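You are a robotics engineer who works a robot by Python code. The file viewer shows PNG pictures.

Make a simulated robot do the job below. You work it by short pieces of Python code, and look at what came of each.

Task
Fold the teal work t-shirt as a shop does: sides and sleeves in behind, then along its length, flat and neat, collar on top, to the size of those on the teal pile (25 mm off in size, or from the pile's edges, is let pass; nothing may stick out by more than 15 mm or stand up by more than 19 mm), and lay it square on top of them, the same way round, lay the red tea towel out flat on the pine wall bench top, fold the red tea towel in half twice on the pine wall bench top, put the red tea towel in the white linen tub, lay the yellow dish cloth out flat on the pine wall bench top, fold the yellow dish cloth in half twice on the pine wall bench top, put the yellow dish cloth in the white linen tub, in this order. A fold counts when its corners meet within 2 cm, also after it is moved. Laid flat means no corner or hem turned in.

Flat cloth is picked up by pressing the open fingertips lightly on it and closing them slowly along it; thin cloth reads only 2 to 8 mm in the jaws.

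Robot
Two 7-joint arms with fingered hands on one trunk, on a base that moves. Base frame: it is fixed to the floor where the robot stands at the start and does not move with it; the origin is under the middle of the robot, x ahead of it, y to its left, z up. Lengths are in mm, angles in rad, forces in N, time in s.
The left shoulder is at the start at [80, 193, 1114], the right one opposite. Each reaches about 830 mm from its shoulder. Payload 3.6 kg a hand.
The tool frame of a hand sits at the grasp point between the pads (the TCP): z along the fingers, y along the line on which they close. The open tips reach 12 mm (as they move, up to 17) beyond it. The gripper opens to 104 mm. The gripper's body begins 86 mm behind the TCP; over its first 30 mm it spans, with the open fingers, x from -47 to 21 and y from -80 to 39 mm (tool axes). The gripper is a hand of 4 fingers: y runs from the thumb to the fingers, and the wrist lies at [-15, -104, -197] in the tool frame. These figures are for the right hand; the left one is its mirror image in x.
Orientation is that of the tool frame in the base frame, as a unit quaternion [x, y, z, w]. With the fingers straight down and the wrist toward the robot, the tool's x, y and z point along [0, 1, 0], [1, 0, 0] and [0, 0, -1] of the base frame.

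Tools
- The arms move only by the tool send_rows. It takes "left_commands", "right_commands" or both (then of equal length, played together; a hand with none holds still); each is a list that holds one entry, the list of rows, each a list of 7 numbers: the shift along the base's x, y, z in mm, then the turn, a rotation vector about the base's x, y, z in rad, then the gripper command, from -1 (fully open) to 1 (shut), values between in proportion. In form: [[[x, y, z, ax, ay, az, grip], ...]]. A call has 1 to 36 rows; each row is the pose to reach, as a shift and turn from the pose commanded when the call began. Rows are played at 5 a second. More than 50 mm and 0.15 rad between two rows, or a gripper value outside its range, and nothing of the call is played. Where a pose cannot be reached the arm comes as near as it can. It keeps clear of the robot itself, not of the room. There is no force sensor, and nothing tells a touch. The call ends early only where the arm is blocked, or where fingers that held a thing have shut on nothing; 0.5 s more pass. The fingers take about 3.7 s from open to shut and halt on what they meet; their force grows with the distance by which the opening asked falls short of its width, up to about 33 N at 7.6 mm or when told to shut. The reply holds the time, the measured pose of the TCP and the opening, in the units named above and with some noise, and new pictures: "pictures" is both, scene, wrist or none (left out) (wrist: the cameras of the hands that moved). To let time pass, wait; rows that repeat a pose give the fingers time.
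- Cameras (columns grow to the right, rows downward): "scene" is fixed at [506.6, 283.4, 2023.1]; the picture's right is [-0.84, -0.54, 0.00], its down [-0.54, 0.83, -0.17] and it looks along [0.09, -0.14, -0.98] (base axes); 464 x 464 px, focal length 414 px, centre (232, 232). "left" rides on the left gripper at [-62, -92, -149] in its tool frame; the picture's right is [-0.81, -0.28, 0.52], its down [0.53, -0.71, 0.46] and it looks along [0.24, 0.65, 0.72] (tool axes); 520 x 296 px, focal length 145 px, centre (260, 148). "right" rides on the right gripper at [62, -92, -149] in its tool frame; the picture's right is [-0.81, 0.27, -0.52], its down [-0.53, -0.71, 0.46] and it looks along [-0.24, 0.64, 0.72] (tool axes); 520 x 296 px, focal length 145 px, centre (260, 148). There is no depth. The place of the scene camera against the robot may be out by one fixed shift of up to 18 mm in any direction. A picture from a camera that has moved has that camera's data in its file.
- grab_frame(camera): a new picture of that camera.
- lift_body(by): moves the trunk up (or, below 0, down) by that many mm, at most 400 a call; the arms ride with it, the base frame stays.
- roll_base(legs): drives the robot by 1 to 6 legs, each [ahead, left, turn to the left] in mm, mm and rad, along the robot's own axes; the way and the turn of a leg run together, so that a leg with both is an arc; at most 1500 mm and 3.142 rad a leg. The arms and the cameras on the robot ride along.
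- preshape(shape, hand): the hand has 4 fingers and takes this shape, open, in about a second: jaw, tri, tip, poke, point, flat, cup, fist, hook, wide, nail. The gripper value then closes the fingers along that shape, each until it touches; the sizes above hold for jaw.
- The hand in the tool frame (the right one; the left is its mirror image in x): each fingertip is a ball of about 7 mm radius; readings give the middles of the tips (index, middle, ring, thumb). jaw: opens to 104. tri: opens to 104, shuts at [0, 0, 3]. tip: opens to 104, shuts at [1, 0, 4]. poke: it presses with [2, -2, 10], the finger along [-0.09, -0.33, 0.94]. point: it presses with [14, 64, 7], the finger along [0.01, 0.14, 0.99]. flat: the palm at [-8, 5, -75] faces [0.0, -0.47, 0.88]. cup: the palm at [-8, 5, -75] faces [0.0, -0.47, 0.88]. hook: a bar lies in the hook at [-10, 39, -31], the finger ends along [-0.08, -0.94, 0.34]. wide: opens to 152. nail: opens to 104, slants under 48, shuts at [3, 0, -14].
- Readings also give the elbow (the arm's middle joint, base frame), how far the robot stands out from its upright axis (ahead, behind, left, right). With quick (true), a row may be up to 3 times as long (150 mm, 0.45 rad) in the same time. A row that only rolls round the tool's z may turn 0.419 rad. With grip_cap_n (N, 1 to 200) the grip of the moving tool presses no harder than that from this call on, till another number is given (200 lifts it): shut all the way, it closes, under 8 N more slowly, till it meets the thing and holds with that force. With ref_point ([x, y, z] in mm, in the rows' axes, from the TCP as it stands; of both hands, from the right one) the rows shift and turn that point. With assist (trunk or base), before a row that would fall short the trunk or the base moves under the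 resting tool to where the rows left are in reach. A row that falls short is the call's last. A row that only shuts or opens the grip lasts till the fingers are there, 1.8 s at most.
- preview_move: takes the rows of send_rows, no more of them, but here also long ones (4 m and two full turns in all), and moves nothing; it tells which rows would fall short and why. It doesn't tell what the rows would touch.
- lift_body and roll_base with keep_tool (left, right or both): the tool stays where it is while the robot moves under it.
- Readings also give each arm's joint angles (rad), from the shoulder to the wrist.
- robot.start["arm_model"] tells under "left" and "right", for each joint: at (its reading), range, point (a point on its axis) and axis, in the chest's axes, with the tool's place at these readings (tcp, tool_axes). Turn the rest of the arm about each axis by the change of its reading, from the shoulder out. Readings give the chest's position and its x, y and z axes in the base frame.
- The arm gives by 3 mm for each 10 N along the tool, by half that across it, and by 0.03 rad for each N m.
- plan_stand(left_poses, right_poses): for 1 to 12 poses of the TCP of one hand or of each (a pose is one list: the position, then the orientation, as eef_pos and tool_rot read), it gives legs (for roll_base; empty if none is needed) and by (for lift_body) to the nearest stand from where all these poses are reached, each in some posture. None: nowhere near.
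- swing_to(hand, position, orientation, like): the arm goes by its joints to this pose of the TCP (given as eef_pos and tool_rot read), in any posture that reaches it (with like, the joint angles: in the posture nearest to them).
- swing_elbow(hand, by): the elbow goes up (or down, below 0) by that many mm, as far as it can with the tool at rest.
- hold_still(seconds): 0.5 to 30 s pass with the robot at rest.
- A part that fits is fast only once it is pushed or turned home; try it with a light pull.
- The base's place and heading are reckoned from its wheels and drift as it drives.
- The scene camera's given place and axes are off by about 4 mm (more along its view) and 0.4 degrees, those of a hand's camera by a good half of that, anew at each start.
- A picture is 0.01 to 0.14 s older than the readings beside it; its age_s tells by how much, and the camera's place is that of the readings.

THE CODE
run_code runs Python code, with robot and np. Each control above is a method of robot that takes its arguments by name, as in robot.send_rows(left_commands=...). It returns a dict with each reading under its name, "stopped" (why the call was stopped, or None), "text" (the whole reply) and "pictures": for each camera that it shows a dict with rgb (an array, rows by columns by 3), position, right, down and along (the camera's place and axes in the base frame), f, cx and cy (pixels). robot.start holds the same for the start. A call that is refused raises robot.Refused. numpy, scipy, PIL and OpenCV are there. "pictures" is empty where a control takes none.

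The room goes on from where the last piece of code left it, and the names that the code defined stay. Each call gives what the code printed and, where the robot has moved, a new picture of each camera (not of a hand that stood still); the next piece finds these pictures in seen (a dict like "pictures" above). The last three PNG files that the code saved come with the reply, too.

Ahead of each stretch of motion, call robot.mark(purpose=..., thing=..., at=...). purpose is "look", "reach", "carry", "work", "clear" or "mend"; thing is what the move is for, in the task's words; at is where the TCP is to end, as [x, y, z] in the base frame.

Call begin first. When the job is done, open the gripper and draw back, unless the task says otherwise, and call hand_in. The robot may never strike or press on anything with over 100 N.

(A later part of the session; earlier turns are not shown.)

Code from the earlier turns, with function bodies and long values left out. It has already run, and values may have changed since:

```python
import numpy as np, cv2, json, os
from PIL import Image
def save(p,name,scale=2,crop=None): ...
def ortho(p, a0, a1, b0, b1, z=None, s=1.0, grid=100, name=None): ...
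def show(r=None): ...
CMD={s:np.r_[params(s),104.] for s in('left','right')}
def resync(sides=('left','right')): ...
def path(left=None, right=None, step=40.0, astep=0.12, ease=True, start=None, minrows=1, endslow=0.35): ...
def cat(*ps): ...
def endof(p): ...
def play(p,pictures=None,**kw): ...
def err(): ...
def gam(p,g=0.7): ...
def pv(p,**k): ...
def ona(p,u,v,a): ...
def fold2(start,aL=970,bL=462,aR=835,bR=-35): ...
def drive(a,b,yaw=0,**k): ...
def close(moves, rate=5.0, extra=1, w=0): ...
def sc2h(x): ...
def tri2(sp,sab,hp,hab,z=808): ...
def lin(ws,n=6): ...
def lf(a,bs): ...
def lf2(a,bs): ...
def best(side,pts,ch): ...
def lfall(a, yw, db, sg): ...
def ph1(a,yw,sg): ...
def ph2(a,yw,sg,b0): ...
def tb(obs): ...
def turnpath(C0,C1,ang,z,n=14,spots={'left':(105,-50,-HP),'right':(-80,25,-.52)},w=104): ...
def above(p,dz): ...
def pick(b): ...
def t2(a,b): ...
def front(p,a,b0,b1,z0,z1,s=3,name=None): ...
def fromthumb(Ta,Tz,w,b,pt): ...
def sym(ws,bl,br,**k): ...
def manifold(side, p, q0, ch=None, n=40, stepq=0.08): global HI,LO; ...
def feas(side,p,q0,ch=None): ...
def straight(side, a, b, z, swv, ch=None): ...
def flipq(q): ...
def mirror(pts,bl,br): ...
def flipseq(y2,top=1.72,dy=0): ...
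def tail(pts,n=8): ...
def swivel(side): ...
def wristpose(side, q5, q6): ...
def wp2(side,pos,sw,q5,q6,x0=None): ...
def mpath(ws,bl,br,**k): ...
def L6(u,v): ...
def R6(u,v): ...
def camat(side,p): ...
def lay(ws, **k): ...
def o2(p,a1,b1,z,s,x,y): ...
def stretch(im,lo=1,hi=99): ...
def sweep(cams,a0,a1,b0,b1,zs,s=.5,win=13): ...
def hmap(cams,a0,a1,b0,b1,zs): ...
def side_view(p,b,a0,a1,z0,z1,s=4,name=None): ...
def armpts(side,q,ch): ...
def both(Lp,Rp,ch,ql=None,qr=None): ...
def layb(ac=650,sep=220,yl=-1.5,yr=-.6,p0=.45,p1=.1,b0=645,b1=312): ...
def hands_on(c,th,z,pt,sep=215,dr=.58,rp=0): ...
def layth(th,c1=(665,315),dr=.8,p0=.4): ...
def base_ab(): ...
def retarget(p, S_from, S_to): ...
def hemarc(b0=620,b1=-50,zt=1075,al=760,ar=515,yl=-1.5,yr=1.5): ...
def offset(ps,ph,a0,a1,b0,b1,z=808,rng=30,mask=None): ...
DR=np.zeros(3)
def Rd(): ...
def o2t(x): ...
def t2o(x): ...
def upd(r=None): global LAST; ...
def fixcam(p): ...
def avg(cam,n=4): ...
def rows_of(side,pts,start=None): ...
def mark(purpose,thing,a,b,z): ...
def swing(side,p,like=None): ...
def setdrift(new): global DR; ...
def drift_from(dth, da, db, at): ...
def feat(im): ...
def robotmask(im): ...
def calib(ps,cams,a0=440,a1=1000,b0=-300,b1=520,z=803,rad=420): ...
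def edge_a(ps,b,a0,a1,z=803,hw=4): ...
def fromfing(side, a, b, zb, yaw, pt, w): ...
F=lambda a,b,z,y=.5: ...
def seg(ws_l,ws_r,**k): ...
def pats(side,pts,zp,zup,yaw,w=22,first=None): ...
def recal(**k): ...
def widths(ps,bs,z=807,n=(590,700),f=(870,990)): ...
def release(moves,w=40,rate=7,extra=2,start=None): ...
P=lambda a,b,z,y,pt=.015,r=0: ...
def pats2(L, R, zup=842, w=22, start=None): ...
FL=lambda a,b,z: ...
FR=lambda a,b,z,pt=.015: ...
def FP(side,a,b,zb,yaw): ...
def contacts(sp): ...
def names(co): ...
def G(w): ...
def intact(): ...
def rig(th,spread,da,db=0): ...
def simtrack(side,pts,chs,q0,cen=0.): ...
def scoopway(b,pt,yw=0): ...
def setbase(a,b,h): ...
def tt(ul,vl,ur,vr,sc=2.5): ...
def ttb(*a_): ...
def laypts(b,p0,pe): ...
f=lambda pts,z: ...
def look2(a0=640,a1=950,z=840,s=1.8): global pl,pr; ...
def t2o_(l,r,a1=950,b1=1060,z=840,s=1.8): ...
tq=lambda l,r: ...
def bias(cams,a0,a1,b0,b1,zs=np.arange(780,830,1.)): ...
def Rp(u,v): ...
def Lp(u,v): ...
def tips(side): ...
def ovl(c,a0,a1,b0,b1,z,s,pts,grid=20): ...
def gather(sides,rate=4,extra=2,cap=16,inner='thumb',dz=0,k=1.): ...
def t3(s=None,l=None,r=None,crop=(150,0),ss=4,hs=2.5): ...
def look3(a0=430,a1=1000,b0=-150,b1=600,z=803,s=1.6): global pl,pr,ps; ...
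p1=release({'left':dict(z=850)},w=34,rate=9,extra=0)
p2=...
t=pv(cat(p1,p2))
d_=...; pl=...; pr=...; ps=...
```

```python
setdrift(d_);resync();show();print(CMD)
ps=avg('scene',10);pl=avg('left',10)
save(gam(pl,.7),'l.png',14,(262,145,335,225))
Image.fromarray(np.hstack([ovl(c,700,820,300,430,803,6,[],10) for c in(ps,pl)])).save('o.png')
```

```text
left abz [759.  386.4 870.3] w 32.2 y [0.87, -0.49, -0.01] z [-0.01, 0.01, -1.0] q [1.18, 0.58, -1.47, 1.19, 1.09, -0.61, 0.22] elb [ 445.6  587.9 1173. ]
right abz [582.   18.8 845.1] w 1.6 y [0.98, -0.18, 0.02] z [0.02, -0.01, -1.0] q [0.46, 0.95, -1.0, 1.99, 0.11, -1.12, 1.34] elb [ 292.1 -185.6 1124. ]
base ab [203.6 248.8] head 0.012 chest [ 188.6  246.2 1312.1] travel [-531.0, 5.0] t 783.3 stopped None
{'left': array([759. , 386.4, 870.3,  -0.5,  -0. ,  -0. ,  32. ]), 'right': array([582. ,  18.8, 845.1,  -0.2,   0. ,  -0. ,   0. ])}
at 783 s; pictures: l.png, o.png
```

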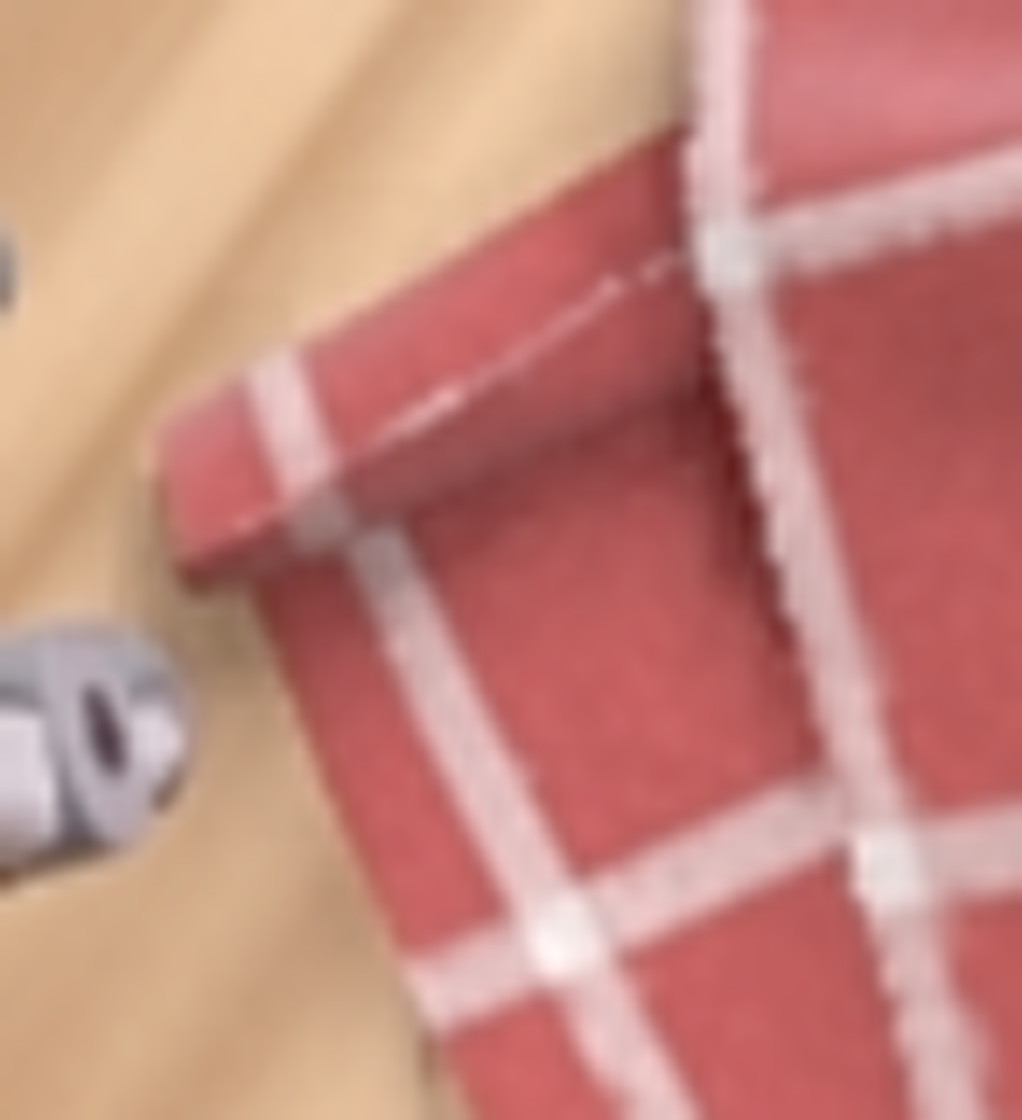

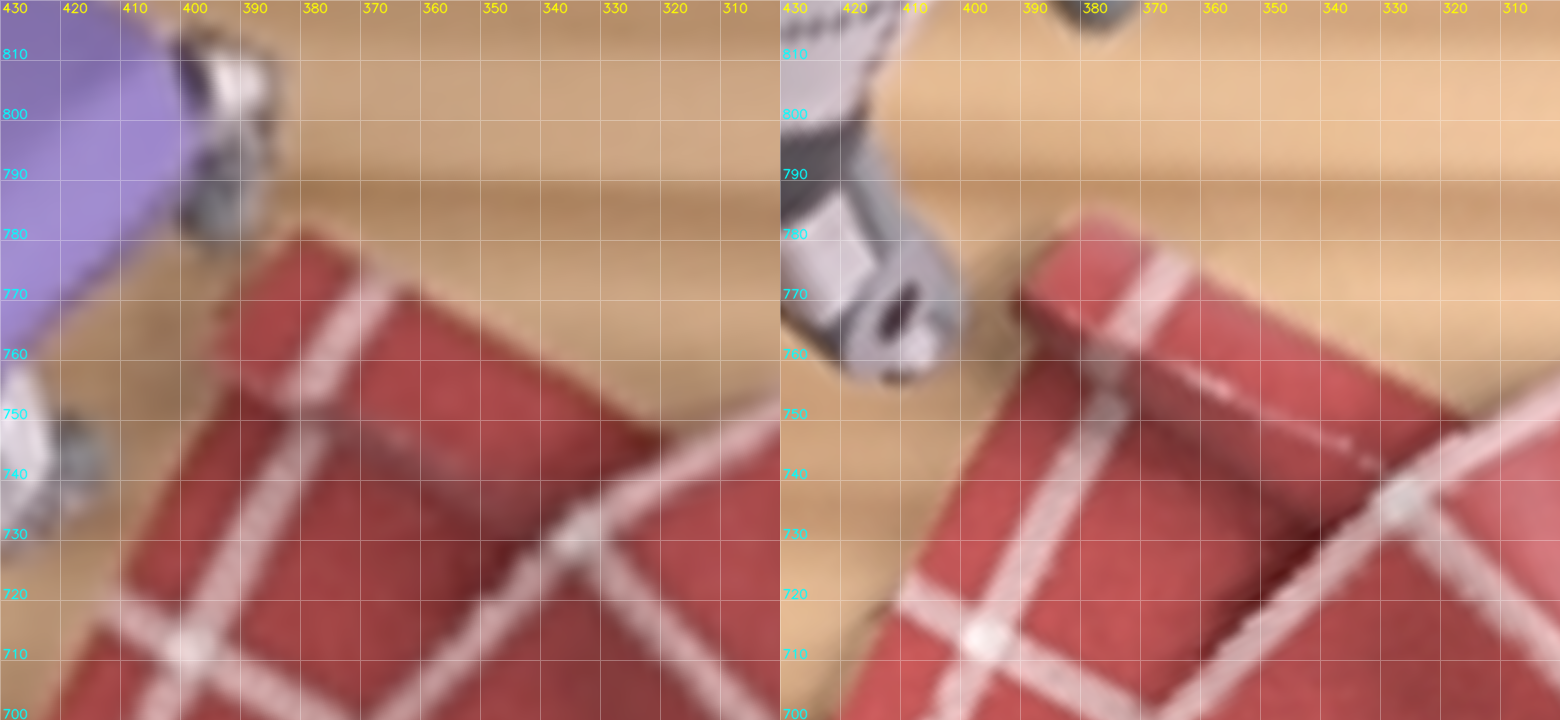

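```python
p1=path(left=[(767,372,840,-.5,-.015,0,32),dict(z=813)],step=15)
play(p1);err()
play(close({'left':dict(a=765,b=373,z=812.5)},rate=5,extra=2),grip_cap_n=12);err()
p2=path(left=[dict(z=850,a=762,b=378)],step=14)
mark('carry','red tea towel',620,470,1200)
play(p2);show()
pl=avg('left',4);save(gam(pl,.8),'l.png',2.5)
```

```text
left cmd [767. 372. 813.] [-0.5, -0.02, 0.0] err [0.4 0.8 0.7] [0.001, -0.002, -0.002] w 32.2 tips [[0.4, 22.6, 3.7], [7.9, -3.8, -47.5], [24.8, -6.5, -54.8], [-0.1, -24.3, 3.0]]
right cmd [582.   18.8 845.1] [-0.19, 0.02, -0.0] err [ 0.1 -0.  -0.1] [0.0, 0.0, 0.0] w 1.6 tips [[2.1, 4.3, 2.2], [-9.6, -3.8, -58.3], [-25.6, -4.4, -65.0], [-6.0, -2.0, 1.0]]
left cmd [765.  373.  812.5] [-0.5, -0.02, 0.0] err [0.1 0.3 0.6] [0.001, 0.002, -0.0] w 9.9 tips [[-1.4, 7.2, 1.9], [7.9, -1.1, -59.1], [25.4, -4.1, -65.9], [0.1, -8.0, 1.6]]
right cmd [582.   18.8 845.1] [-0.19, 0.02, -0.0] err [-0.2 -0.  -0.4] [0.0, 0.0, 0.0] w 1.6 tips [[2.1, 4.3, 2.2], [-9.6, -3.8, -58.3], [-25.6, -4.4, -65.0], [-6.0, -2.0, 1.0]]
left abz [762.  378.8 849.8] w 8.1 y [0.88, -0.48, -0.02] z [-0.01, 0.01, -1.0] q [1.14, 0.52, -1.44, 1.11, 1.06, -0.59, 0.2] elb [ 447.5  571.9 1159. ]
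right abz [582.   18.8 844.9] w 1.6 y [0.98, -0.18, 0.02] z [0.02, -0.01, -1.0] q [0.46, 0.95, -1.0, 1.99, 0.11, -1.12, 1.34] elb [ 292.2 -185.6 1123. ]
base ab [203.6 248.8] head 0.012 chest [ 189.1  246.  1312. ] travel [-531.0, 5.0] t 788.6 stopped None
at 789 s; pictures: scene, left, l.png
```

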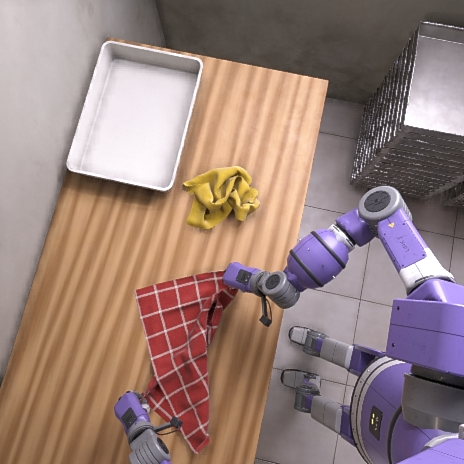

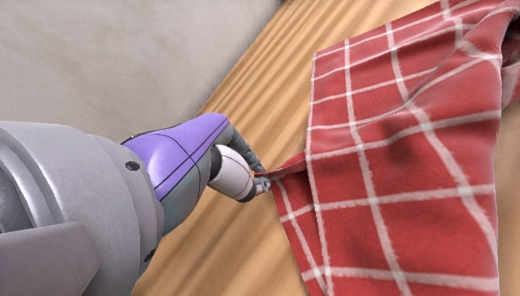

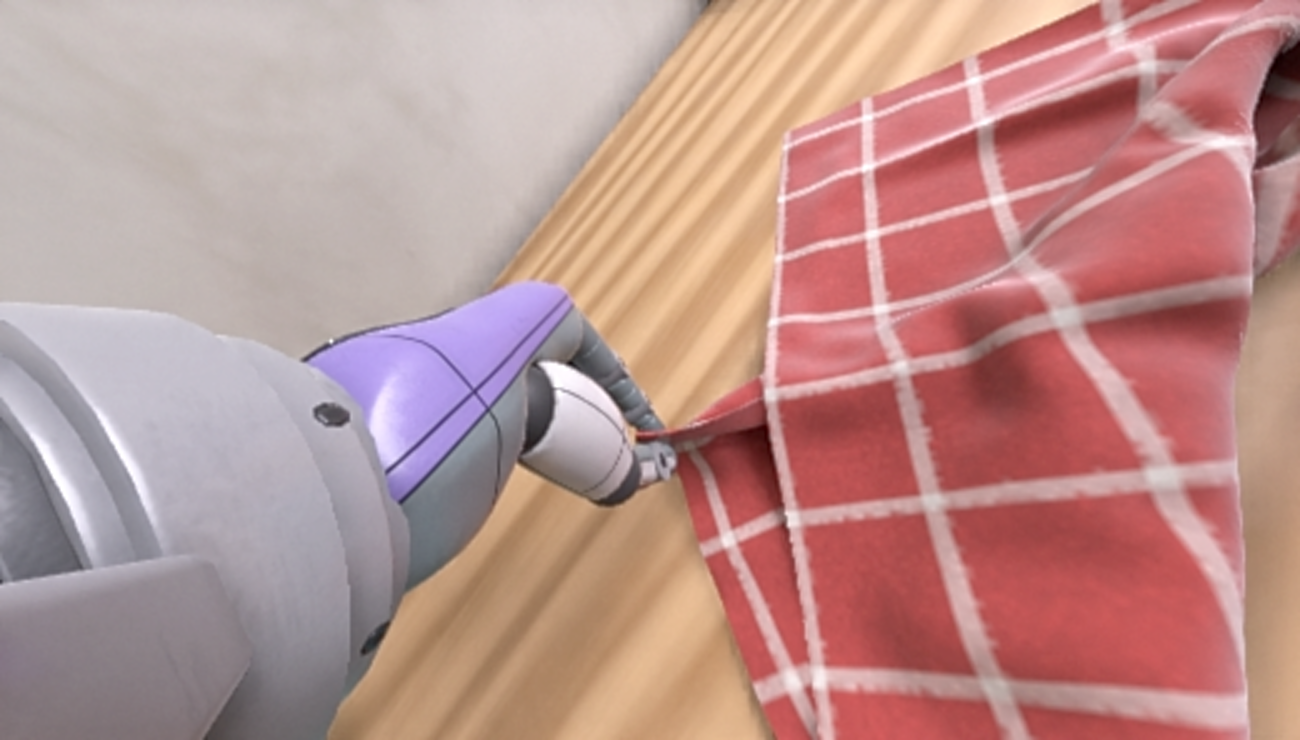

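```python
p2=path(left=[(800,420,930,-.35,.1,0,0),(830,455,1080,-.15,.25,0,0),(830,460,1220,0,.4,0,0)],right=[(680,15,960,-.1,.1,0,0),(800,20,1100,0,.25,0,0),(830,20,1220,0,.4,0,0)],step=34)
t=pv(p2);print(t)
if 'every row' in t and intact():
    play(p2);show();look3(430,1050)
```

```text
16 rows: every row is in reach
left abz [ 830.2  460.9 1219.3] w 8.1 y [0.92, -0.0, 0.39] z [0.39, 0.0, -0.92] q [1.57, 0.81, -1.19, 1.62, 0.74, -1.1, 0.85] elb [ 439.   648.7 1284. ]
right abz [ 830.1   20.5 1219.2] w 1.6 y [0.92, 0.0, 0.39] z [0.39, 0.0, -0.92] q [1.31, 0.76, -0.8, 1.65, 0.64, -1.22, 0.67] elb [ 443.  -144.1 1233. ]
base ab [203.6 248.8] head 0.012 chest [ 190.1  245.8 1311.1] travel [-531.0, 5.0] t 792.3 stopped None
at 793 s; pictures: scene, right, left, l.png, r.png, o.png
```

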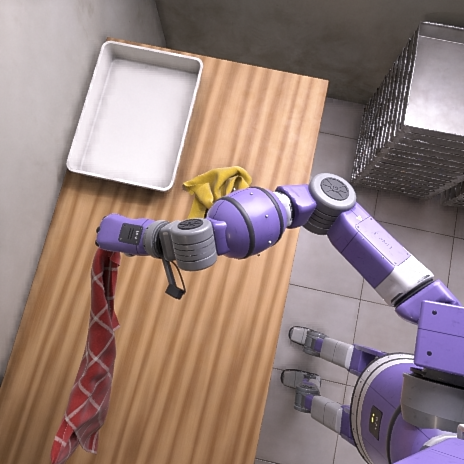

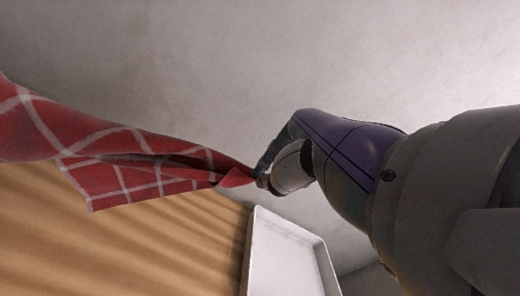

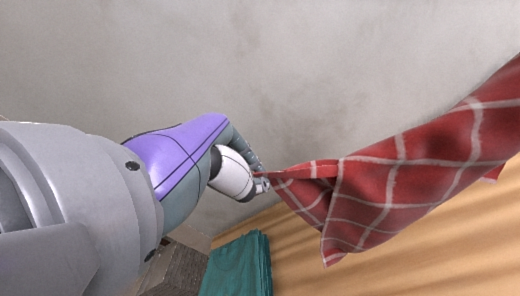

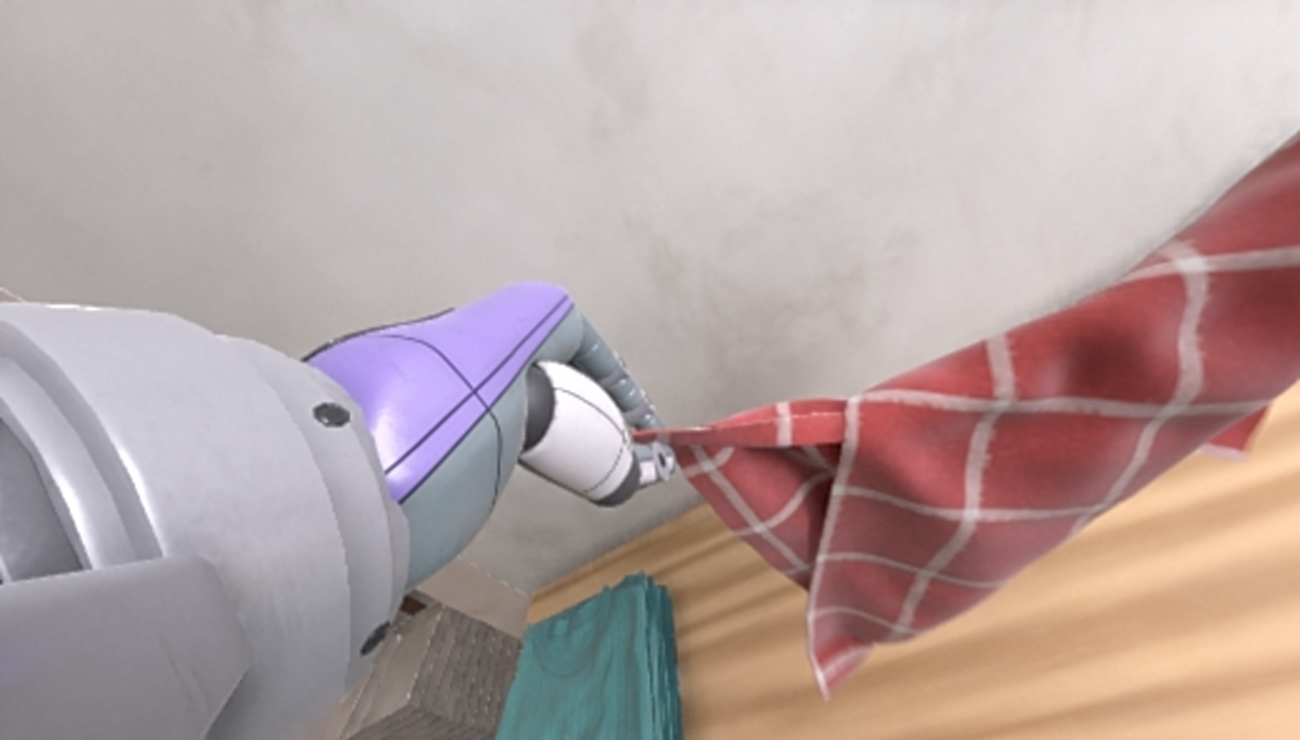

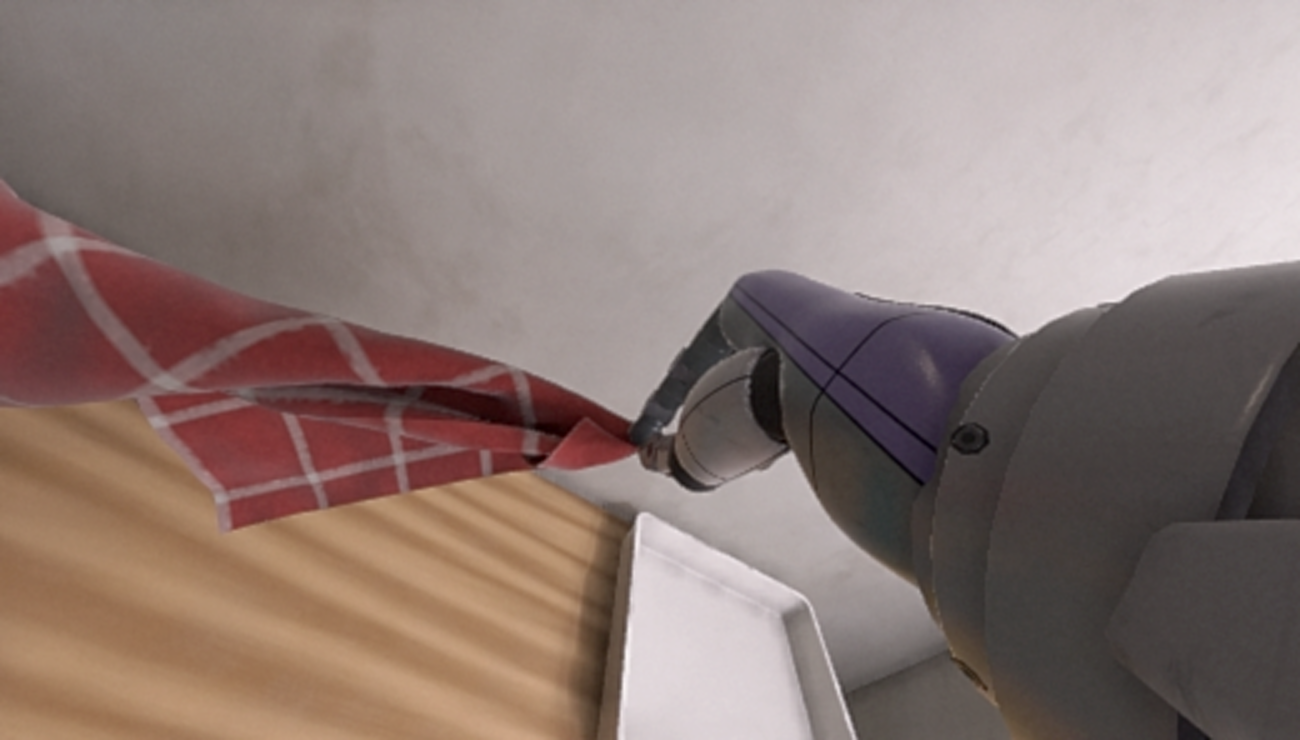

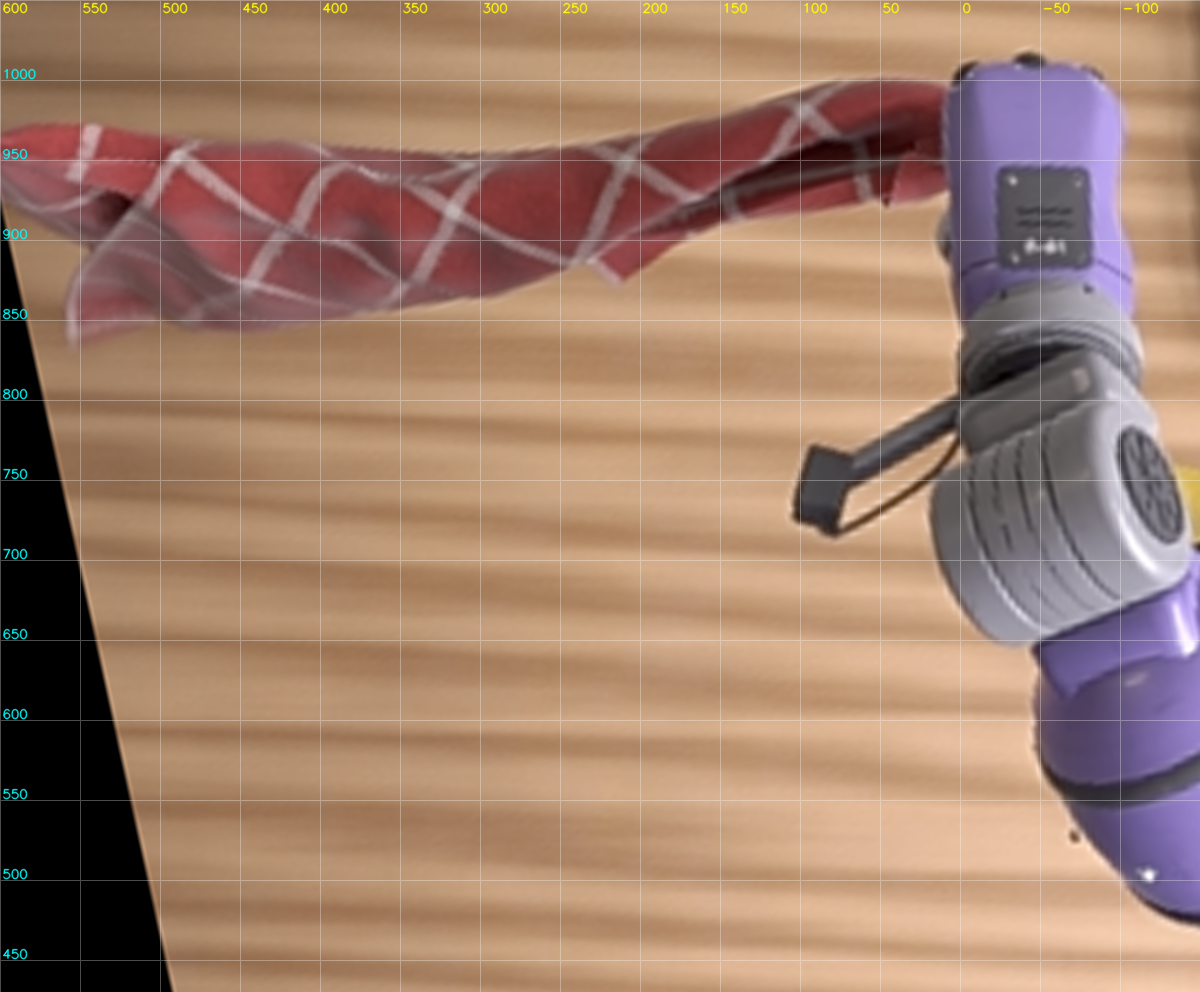

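```python
p2=path(left=[(860,462,1160,0,.35,0,0),(770,462,1050,0,.2,0,0),(660,462,930,0,.08,0,0),(560,462,838,0,0,0,0)],right=[(860,22,1160,0,.35,0,0),(770,22,1050,0,.2,0,0),(660,22,930,0,.08,0,0),(560,22,838,0,0,0,0)],step=34)
t=pv(p2);print(t)
if 'every row' in t and intact():
    mark('mend','red tea towel',560,462,838)
    play(p2);show();look3(430,1000)
```

```text
17 rows: every row is in reach
left abz [560.2 462.5 838.4] w 8.1 y [1.0, 0.0, 0.0] z [0.0, 0.0, -1.0] q [0.76, 1.04, -1.43, 2.01, 0.12, -0.97, 1.42] elb [ 313.6  694.5 1162. ]
right abz [560.   22.1 838.2] w 1.6 y [1.0, -0.0, 0.0] z [0.0, 0.0, -1.0] q [0.42, 1.03, -1.01, 2.02, 0.13, -0.97, 1.23] elb [ 279.1 -199.7 1137. ]
base ab [203.6 248.8] head 0.012 chest [ 189.8  246.  1311.3] travel [-531.0, 5.0] t 797.7 stopped None
at 798 s; pictures: scene, right, left, l.png, r.png, o.png
```

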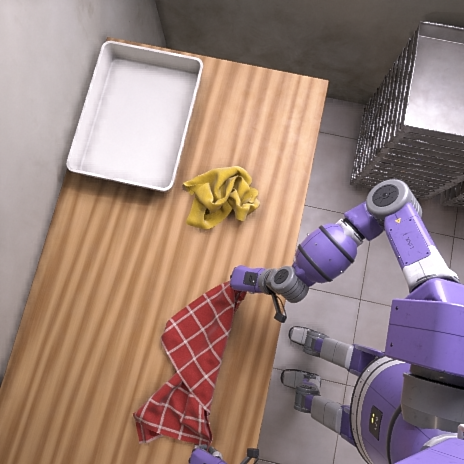

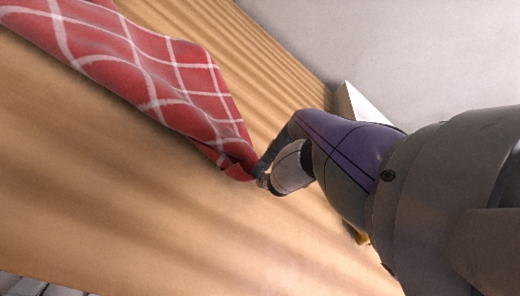

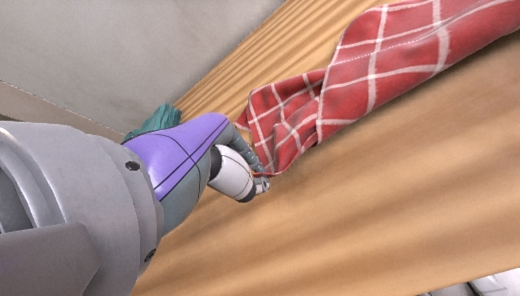

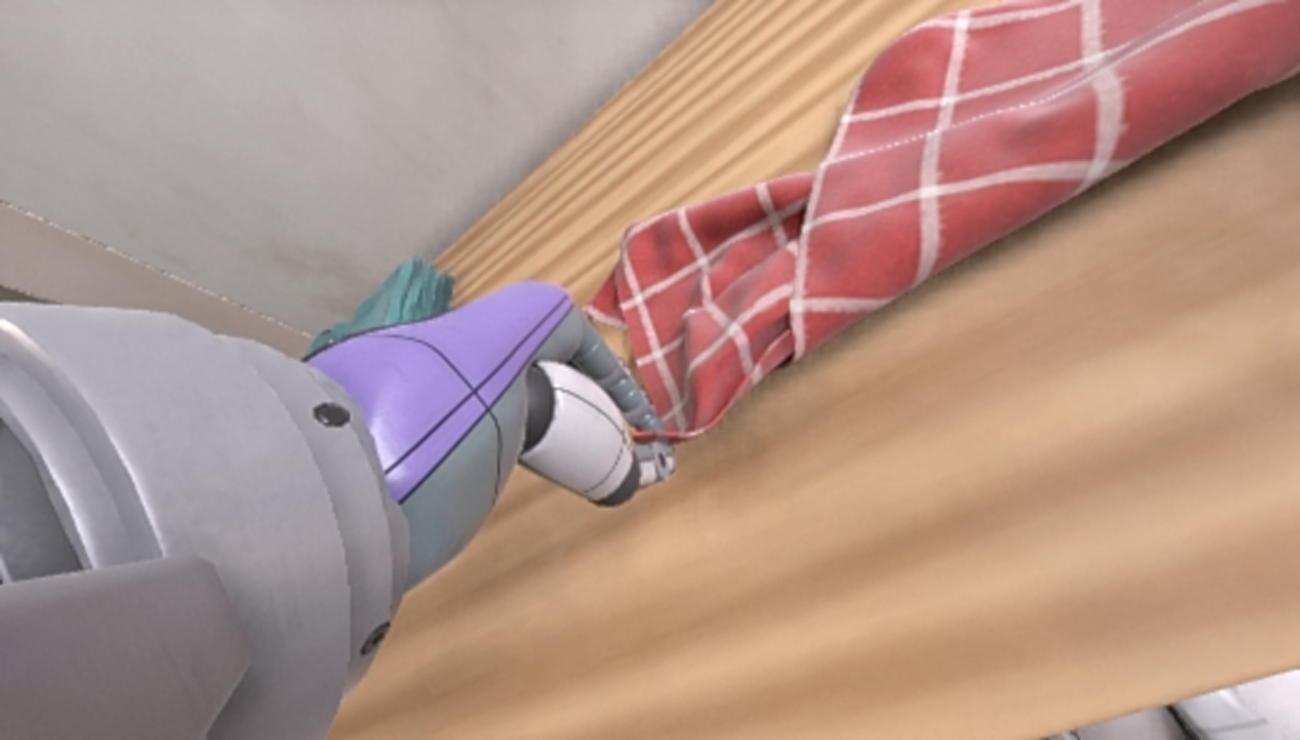

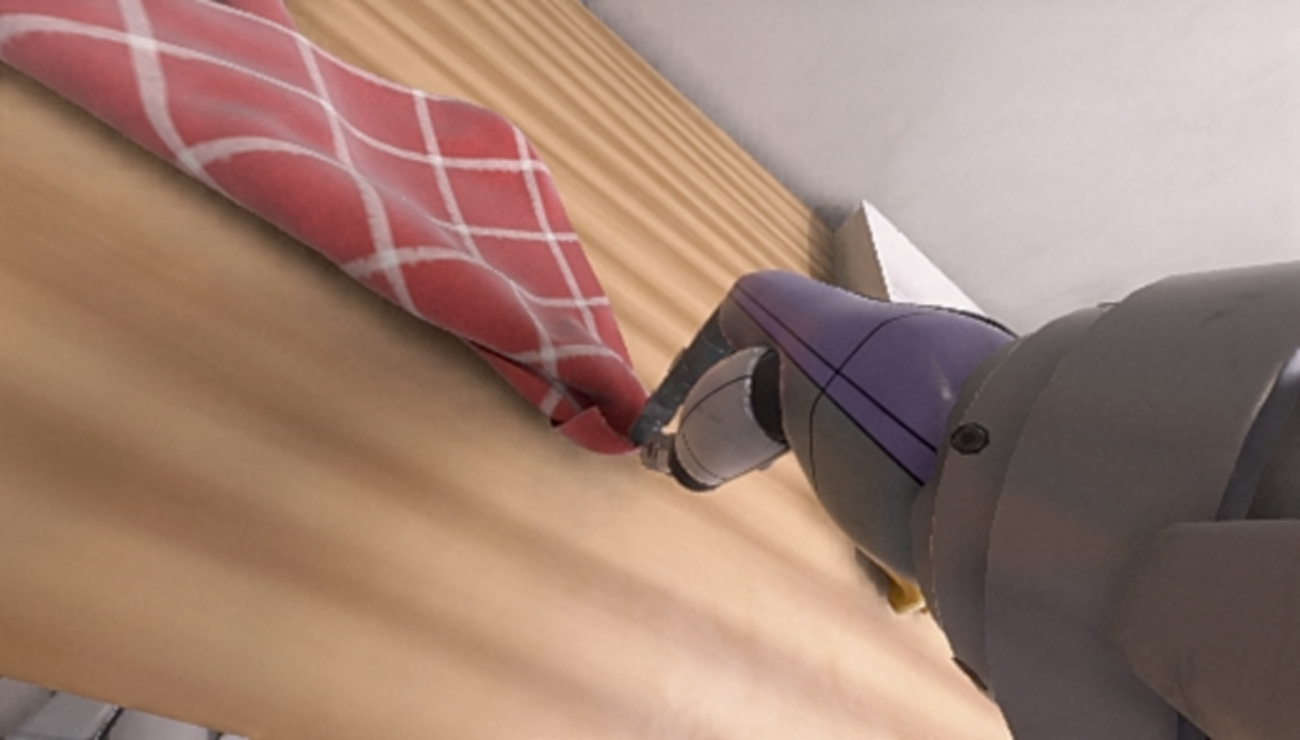

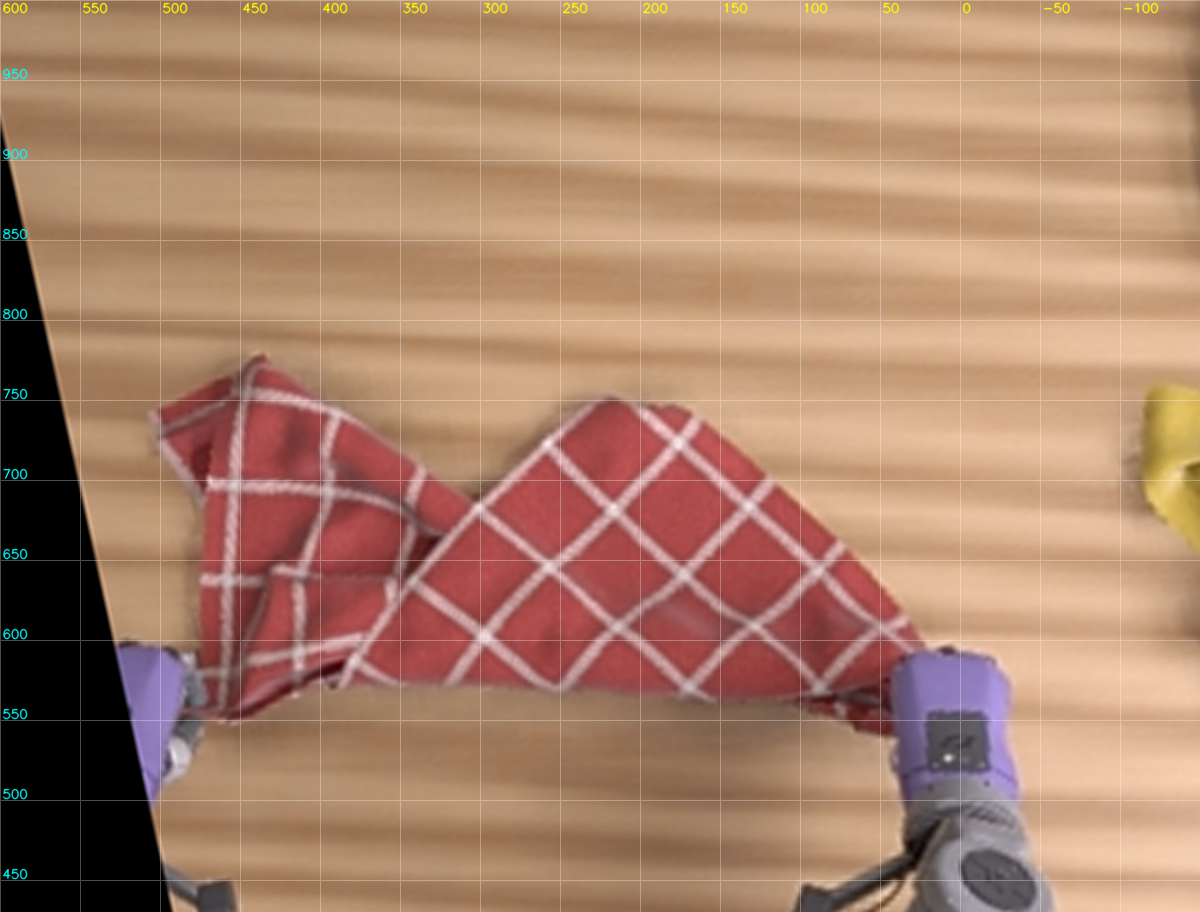

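```python
p2=path(left=[(660,450,828,-.1,.02,0,0),(790,405,828,-.25,.1,0,0),(900,345,832,-.4,.3,0,0)],right=[(590,12,826,-.05,0,0,0),(640,-12,826,-.15,0,0,0),(700,-48,828,-.3,0,0,0)],step=24)
t=pv(p2);print(t,np.linalg.norm(p2['left'][:,:2]-p2['right'][:,:2],axis=1).round())
if 'every row' in t and intact():
    mark('mend','red tea towel',900,345,832)
    play(p2);show();look3(430,1050)
```

```text
17 rows: left hand would fall short: row 14, 15, 16, 17 (row 14: the arm is stretched; short by 8.0 mm and 0.017 rad; the last pose is in reach with the trunk moved by -100.0 mm; with assist the robot looks for a place from which the rows  [440. 441. 442. 442. 444. 444. 444. 444. 444. 443. 443. 443. 443. 443. 442. 441. 441.]
at 798 s; pictures: scene
```

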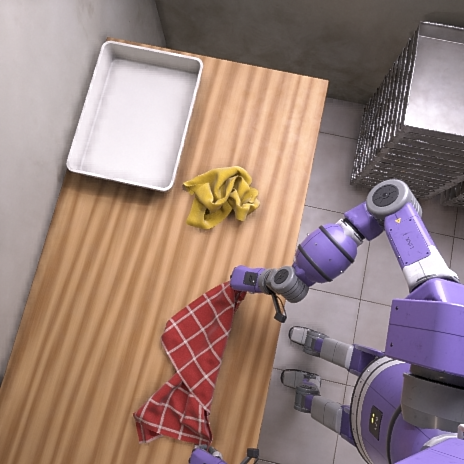

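```python
upd(robot.lift_body(by=-95,keep_tool='both'));show()
t=pv(p2);print(t)
if 'every row' in t and intact():
    play(p2);show();look3(430,1050)
```

```text
left abz [560.6 463.2 838.7] w 8.1 y [1.0, 0.0, 0.0] z [0.0, 0.0, -1.0] q [1.01, 1.26, -1.27, 2.44, 0.23, -1.2, 1.38] elb [ 331.1  729.2 1108. ]
right abz [560.6  21.8 838.6] w 1.6 y [1.0, -0.0, 0.0] z [0.0, 0.0, -1.0] q [0.58, 1.25, -0.81, 2.45, 0.25, -1.18, 1.26] elb [ 306.9 -235.1 1092. ]
base ab [203.6 248.8] head 0.012 chest [ 245.2  246.6 1214. ] travel [-436.0, 100.0] t 799.9 stopped None
17 rows: every row is in reach
left abz [900.1 344.9 832.4] w 8.1 y [0.88, -0.37, 0.3] z [0.27, -0.11, -0.96] q [1.46, 0.46, -1.3, 1.09, 0.76, -0.45, 0.45] elb [ 514.5  555.1 1062. ]
right abz [700.3 -48.5 827.1] w 1.6 y [0.96, -0.3, 0.0] z [0.0, 0.0, -1.0] q [0.84, 1.02, -0.72, 1.95, 0.44, -1.21, 1.12] elb [ 359.9 -199.5 1048. ]
base ab [203.6 248.8] head 0.012 chest [ 245.4  246.4 1213.6] travel [-436.0, 100.0] t 803.6 stopped None
at 804 s; pictures: scene, right, left, l.png, r.png, o.png
```

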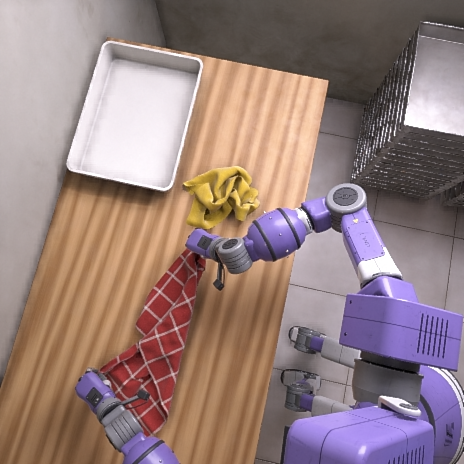

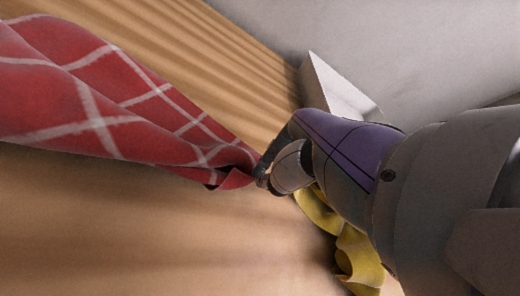

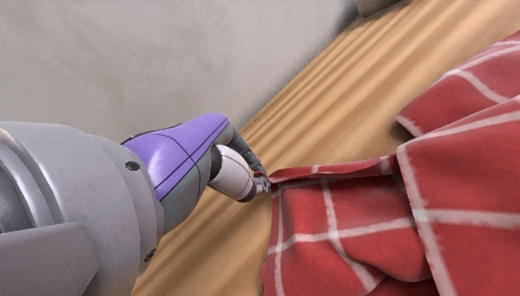

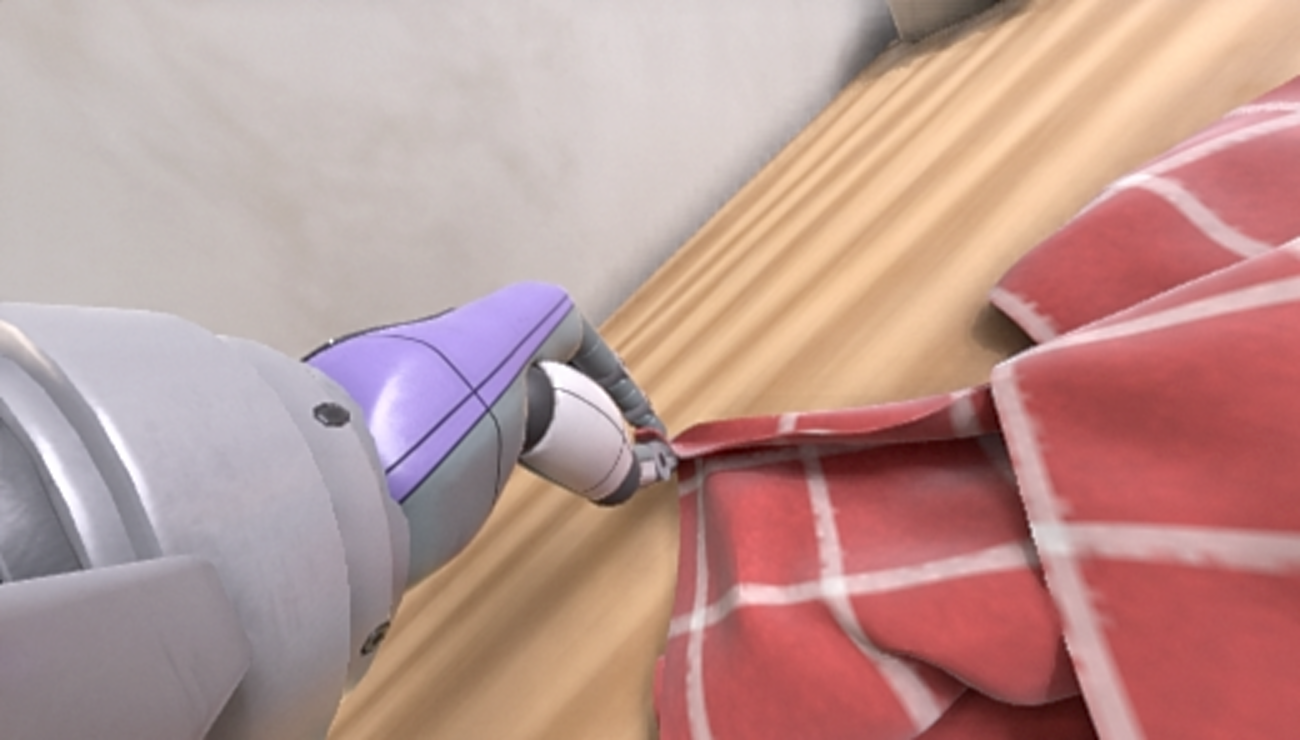

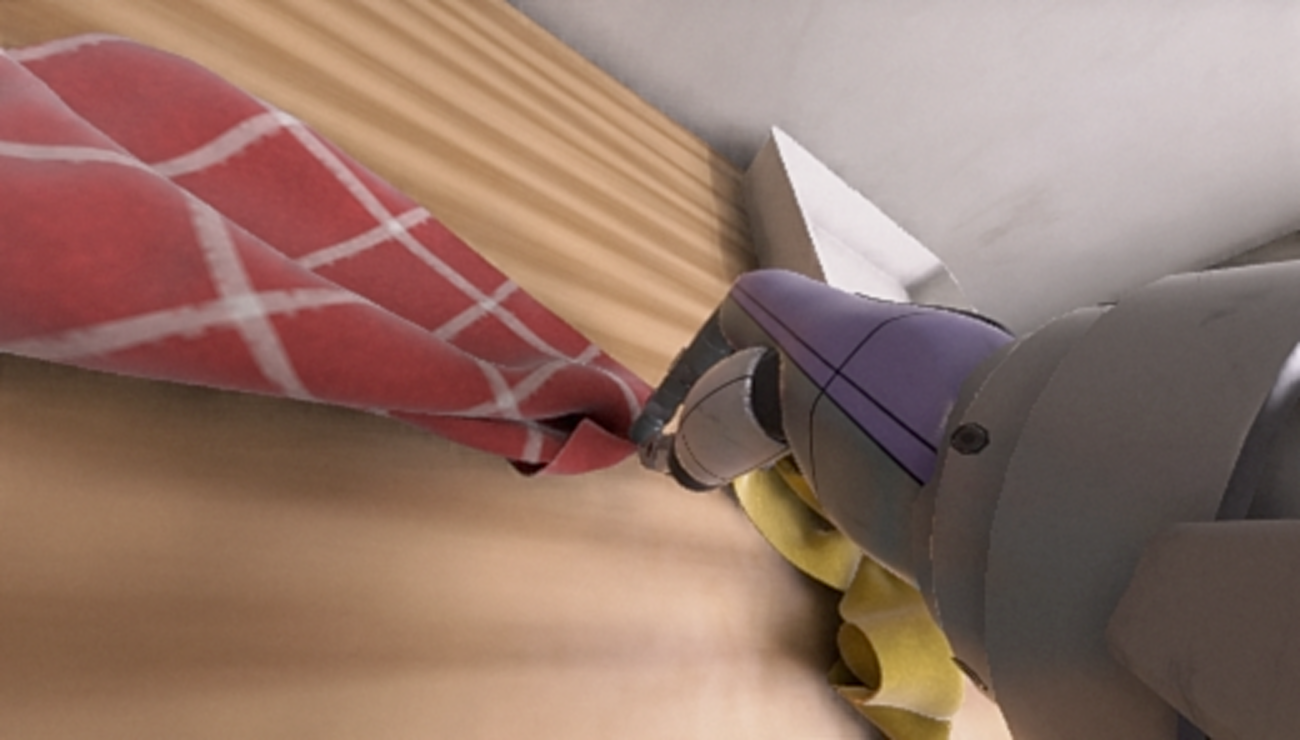

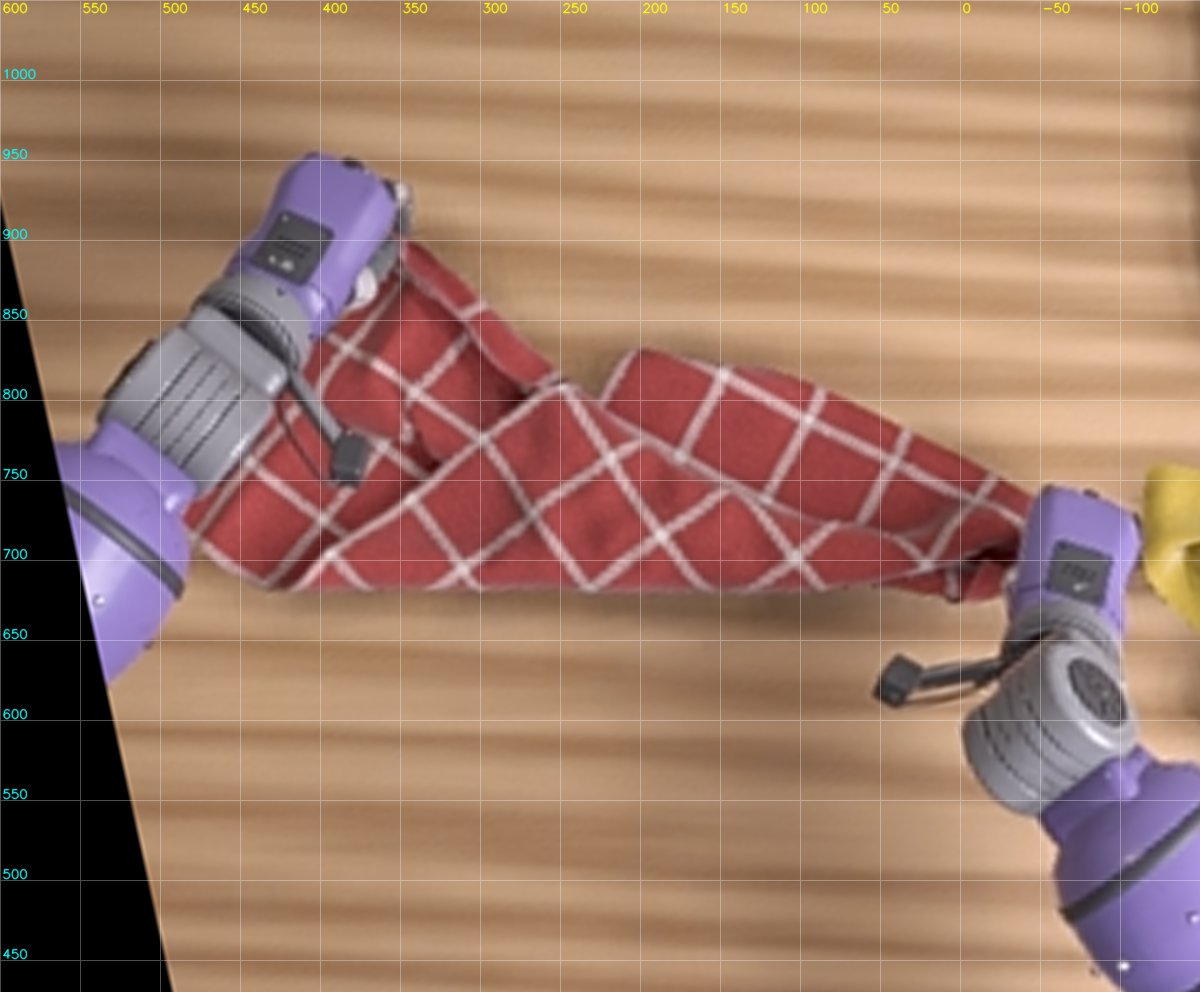

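```python
mark('mend','red tea towel',815,160,813)
p1=release({'left':dict(z=838)},w=34,rate=9,extra=0)
p2=path(left=[dict(z=880,a=902),(850,240,895,-.4,.1,0,34),(818,168,870,-.4,-.015,0,34)],start={**CMD,**endof(p1)},step=35)
t=pv(cat(p1,p2));print(t)
if 'every row' in t and intact():
    play(cat(p1,p2));show()
    ps=avg('scene',6);pl=avg('left',8);pr=avg('right',4)
    Image.fromarray(np.hstack([ovl(c,720,880,80,260,806,4,[v[:2] for v in tips('left')],10) for c in(ps,pl)])).save('o.png');save(gam(pl,.8),'l.png',2.5)
```

```text
13 rows: every row is in reach
left abz [818.  168.4 869.8] w 33.3 y [0.92, -0.39, -0.01] z [-0.01, 0.01, -1.0] q [1.6, 0.11, -1.36, 1.16, 0.74, -1.04, 0.71] elb [ 551.1  448.  1086. ]
right abz [700.2 -47.9 827.4] w 1.6 y [0.96, -0.3, 0.0] z [0.0, 0.0, -1.0] q [0.84, 1.02, -0.72, 1.95, 0.44, -1.22, 1.12] elb [ 359.9 -199.5 1047. ]
base ab [203.6 248.8] head 0.012 chest [ 245.4  246.8 1213.5] travel [-436.0, 100.0] t 807.1 stopped None
at 807 s; pictures: scene, left, o.png, l.png
```

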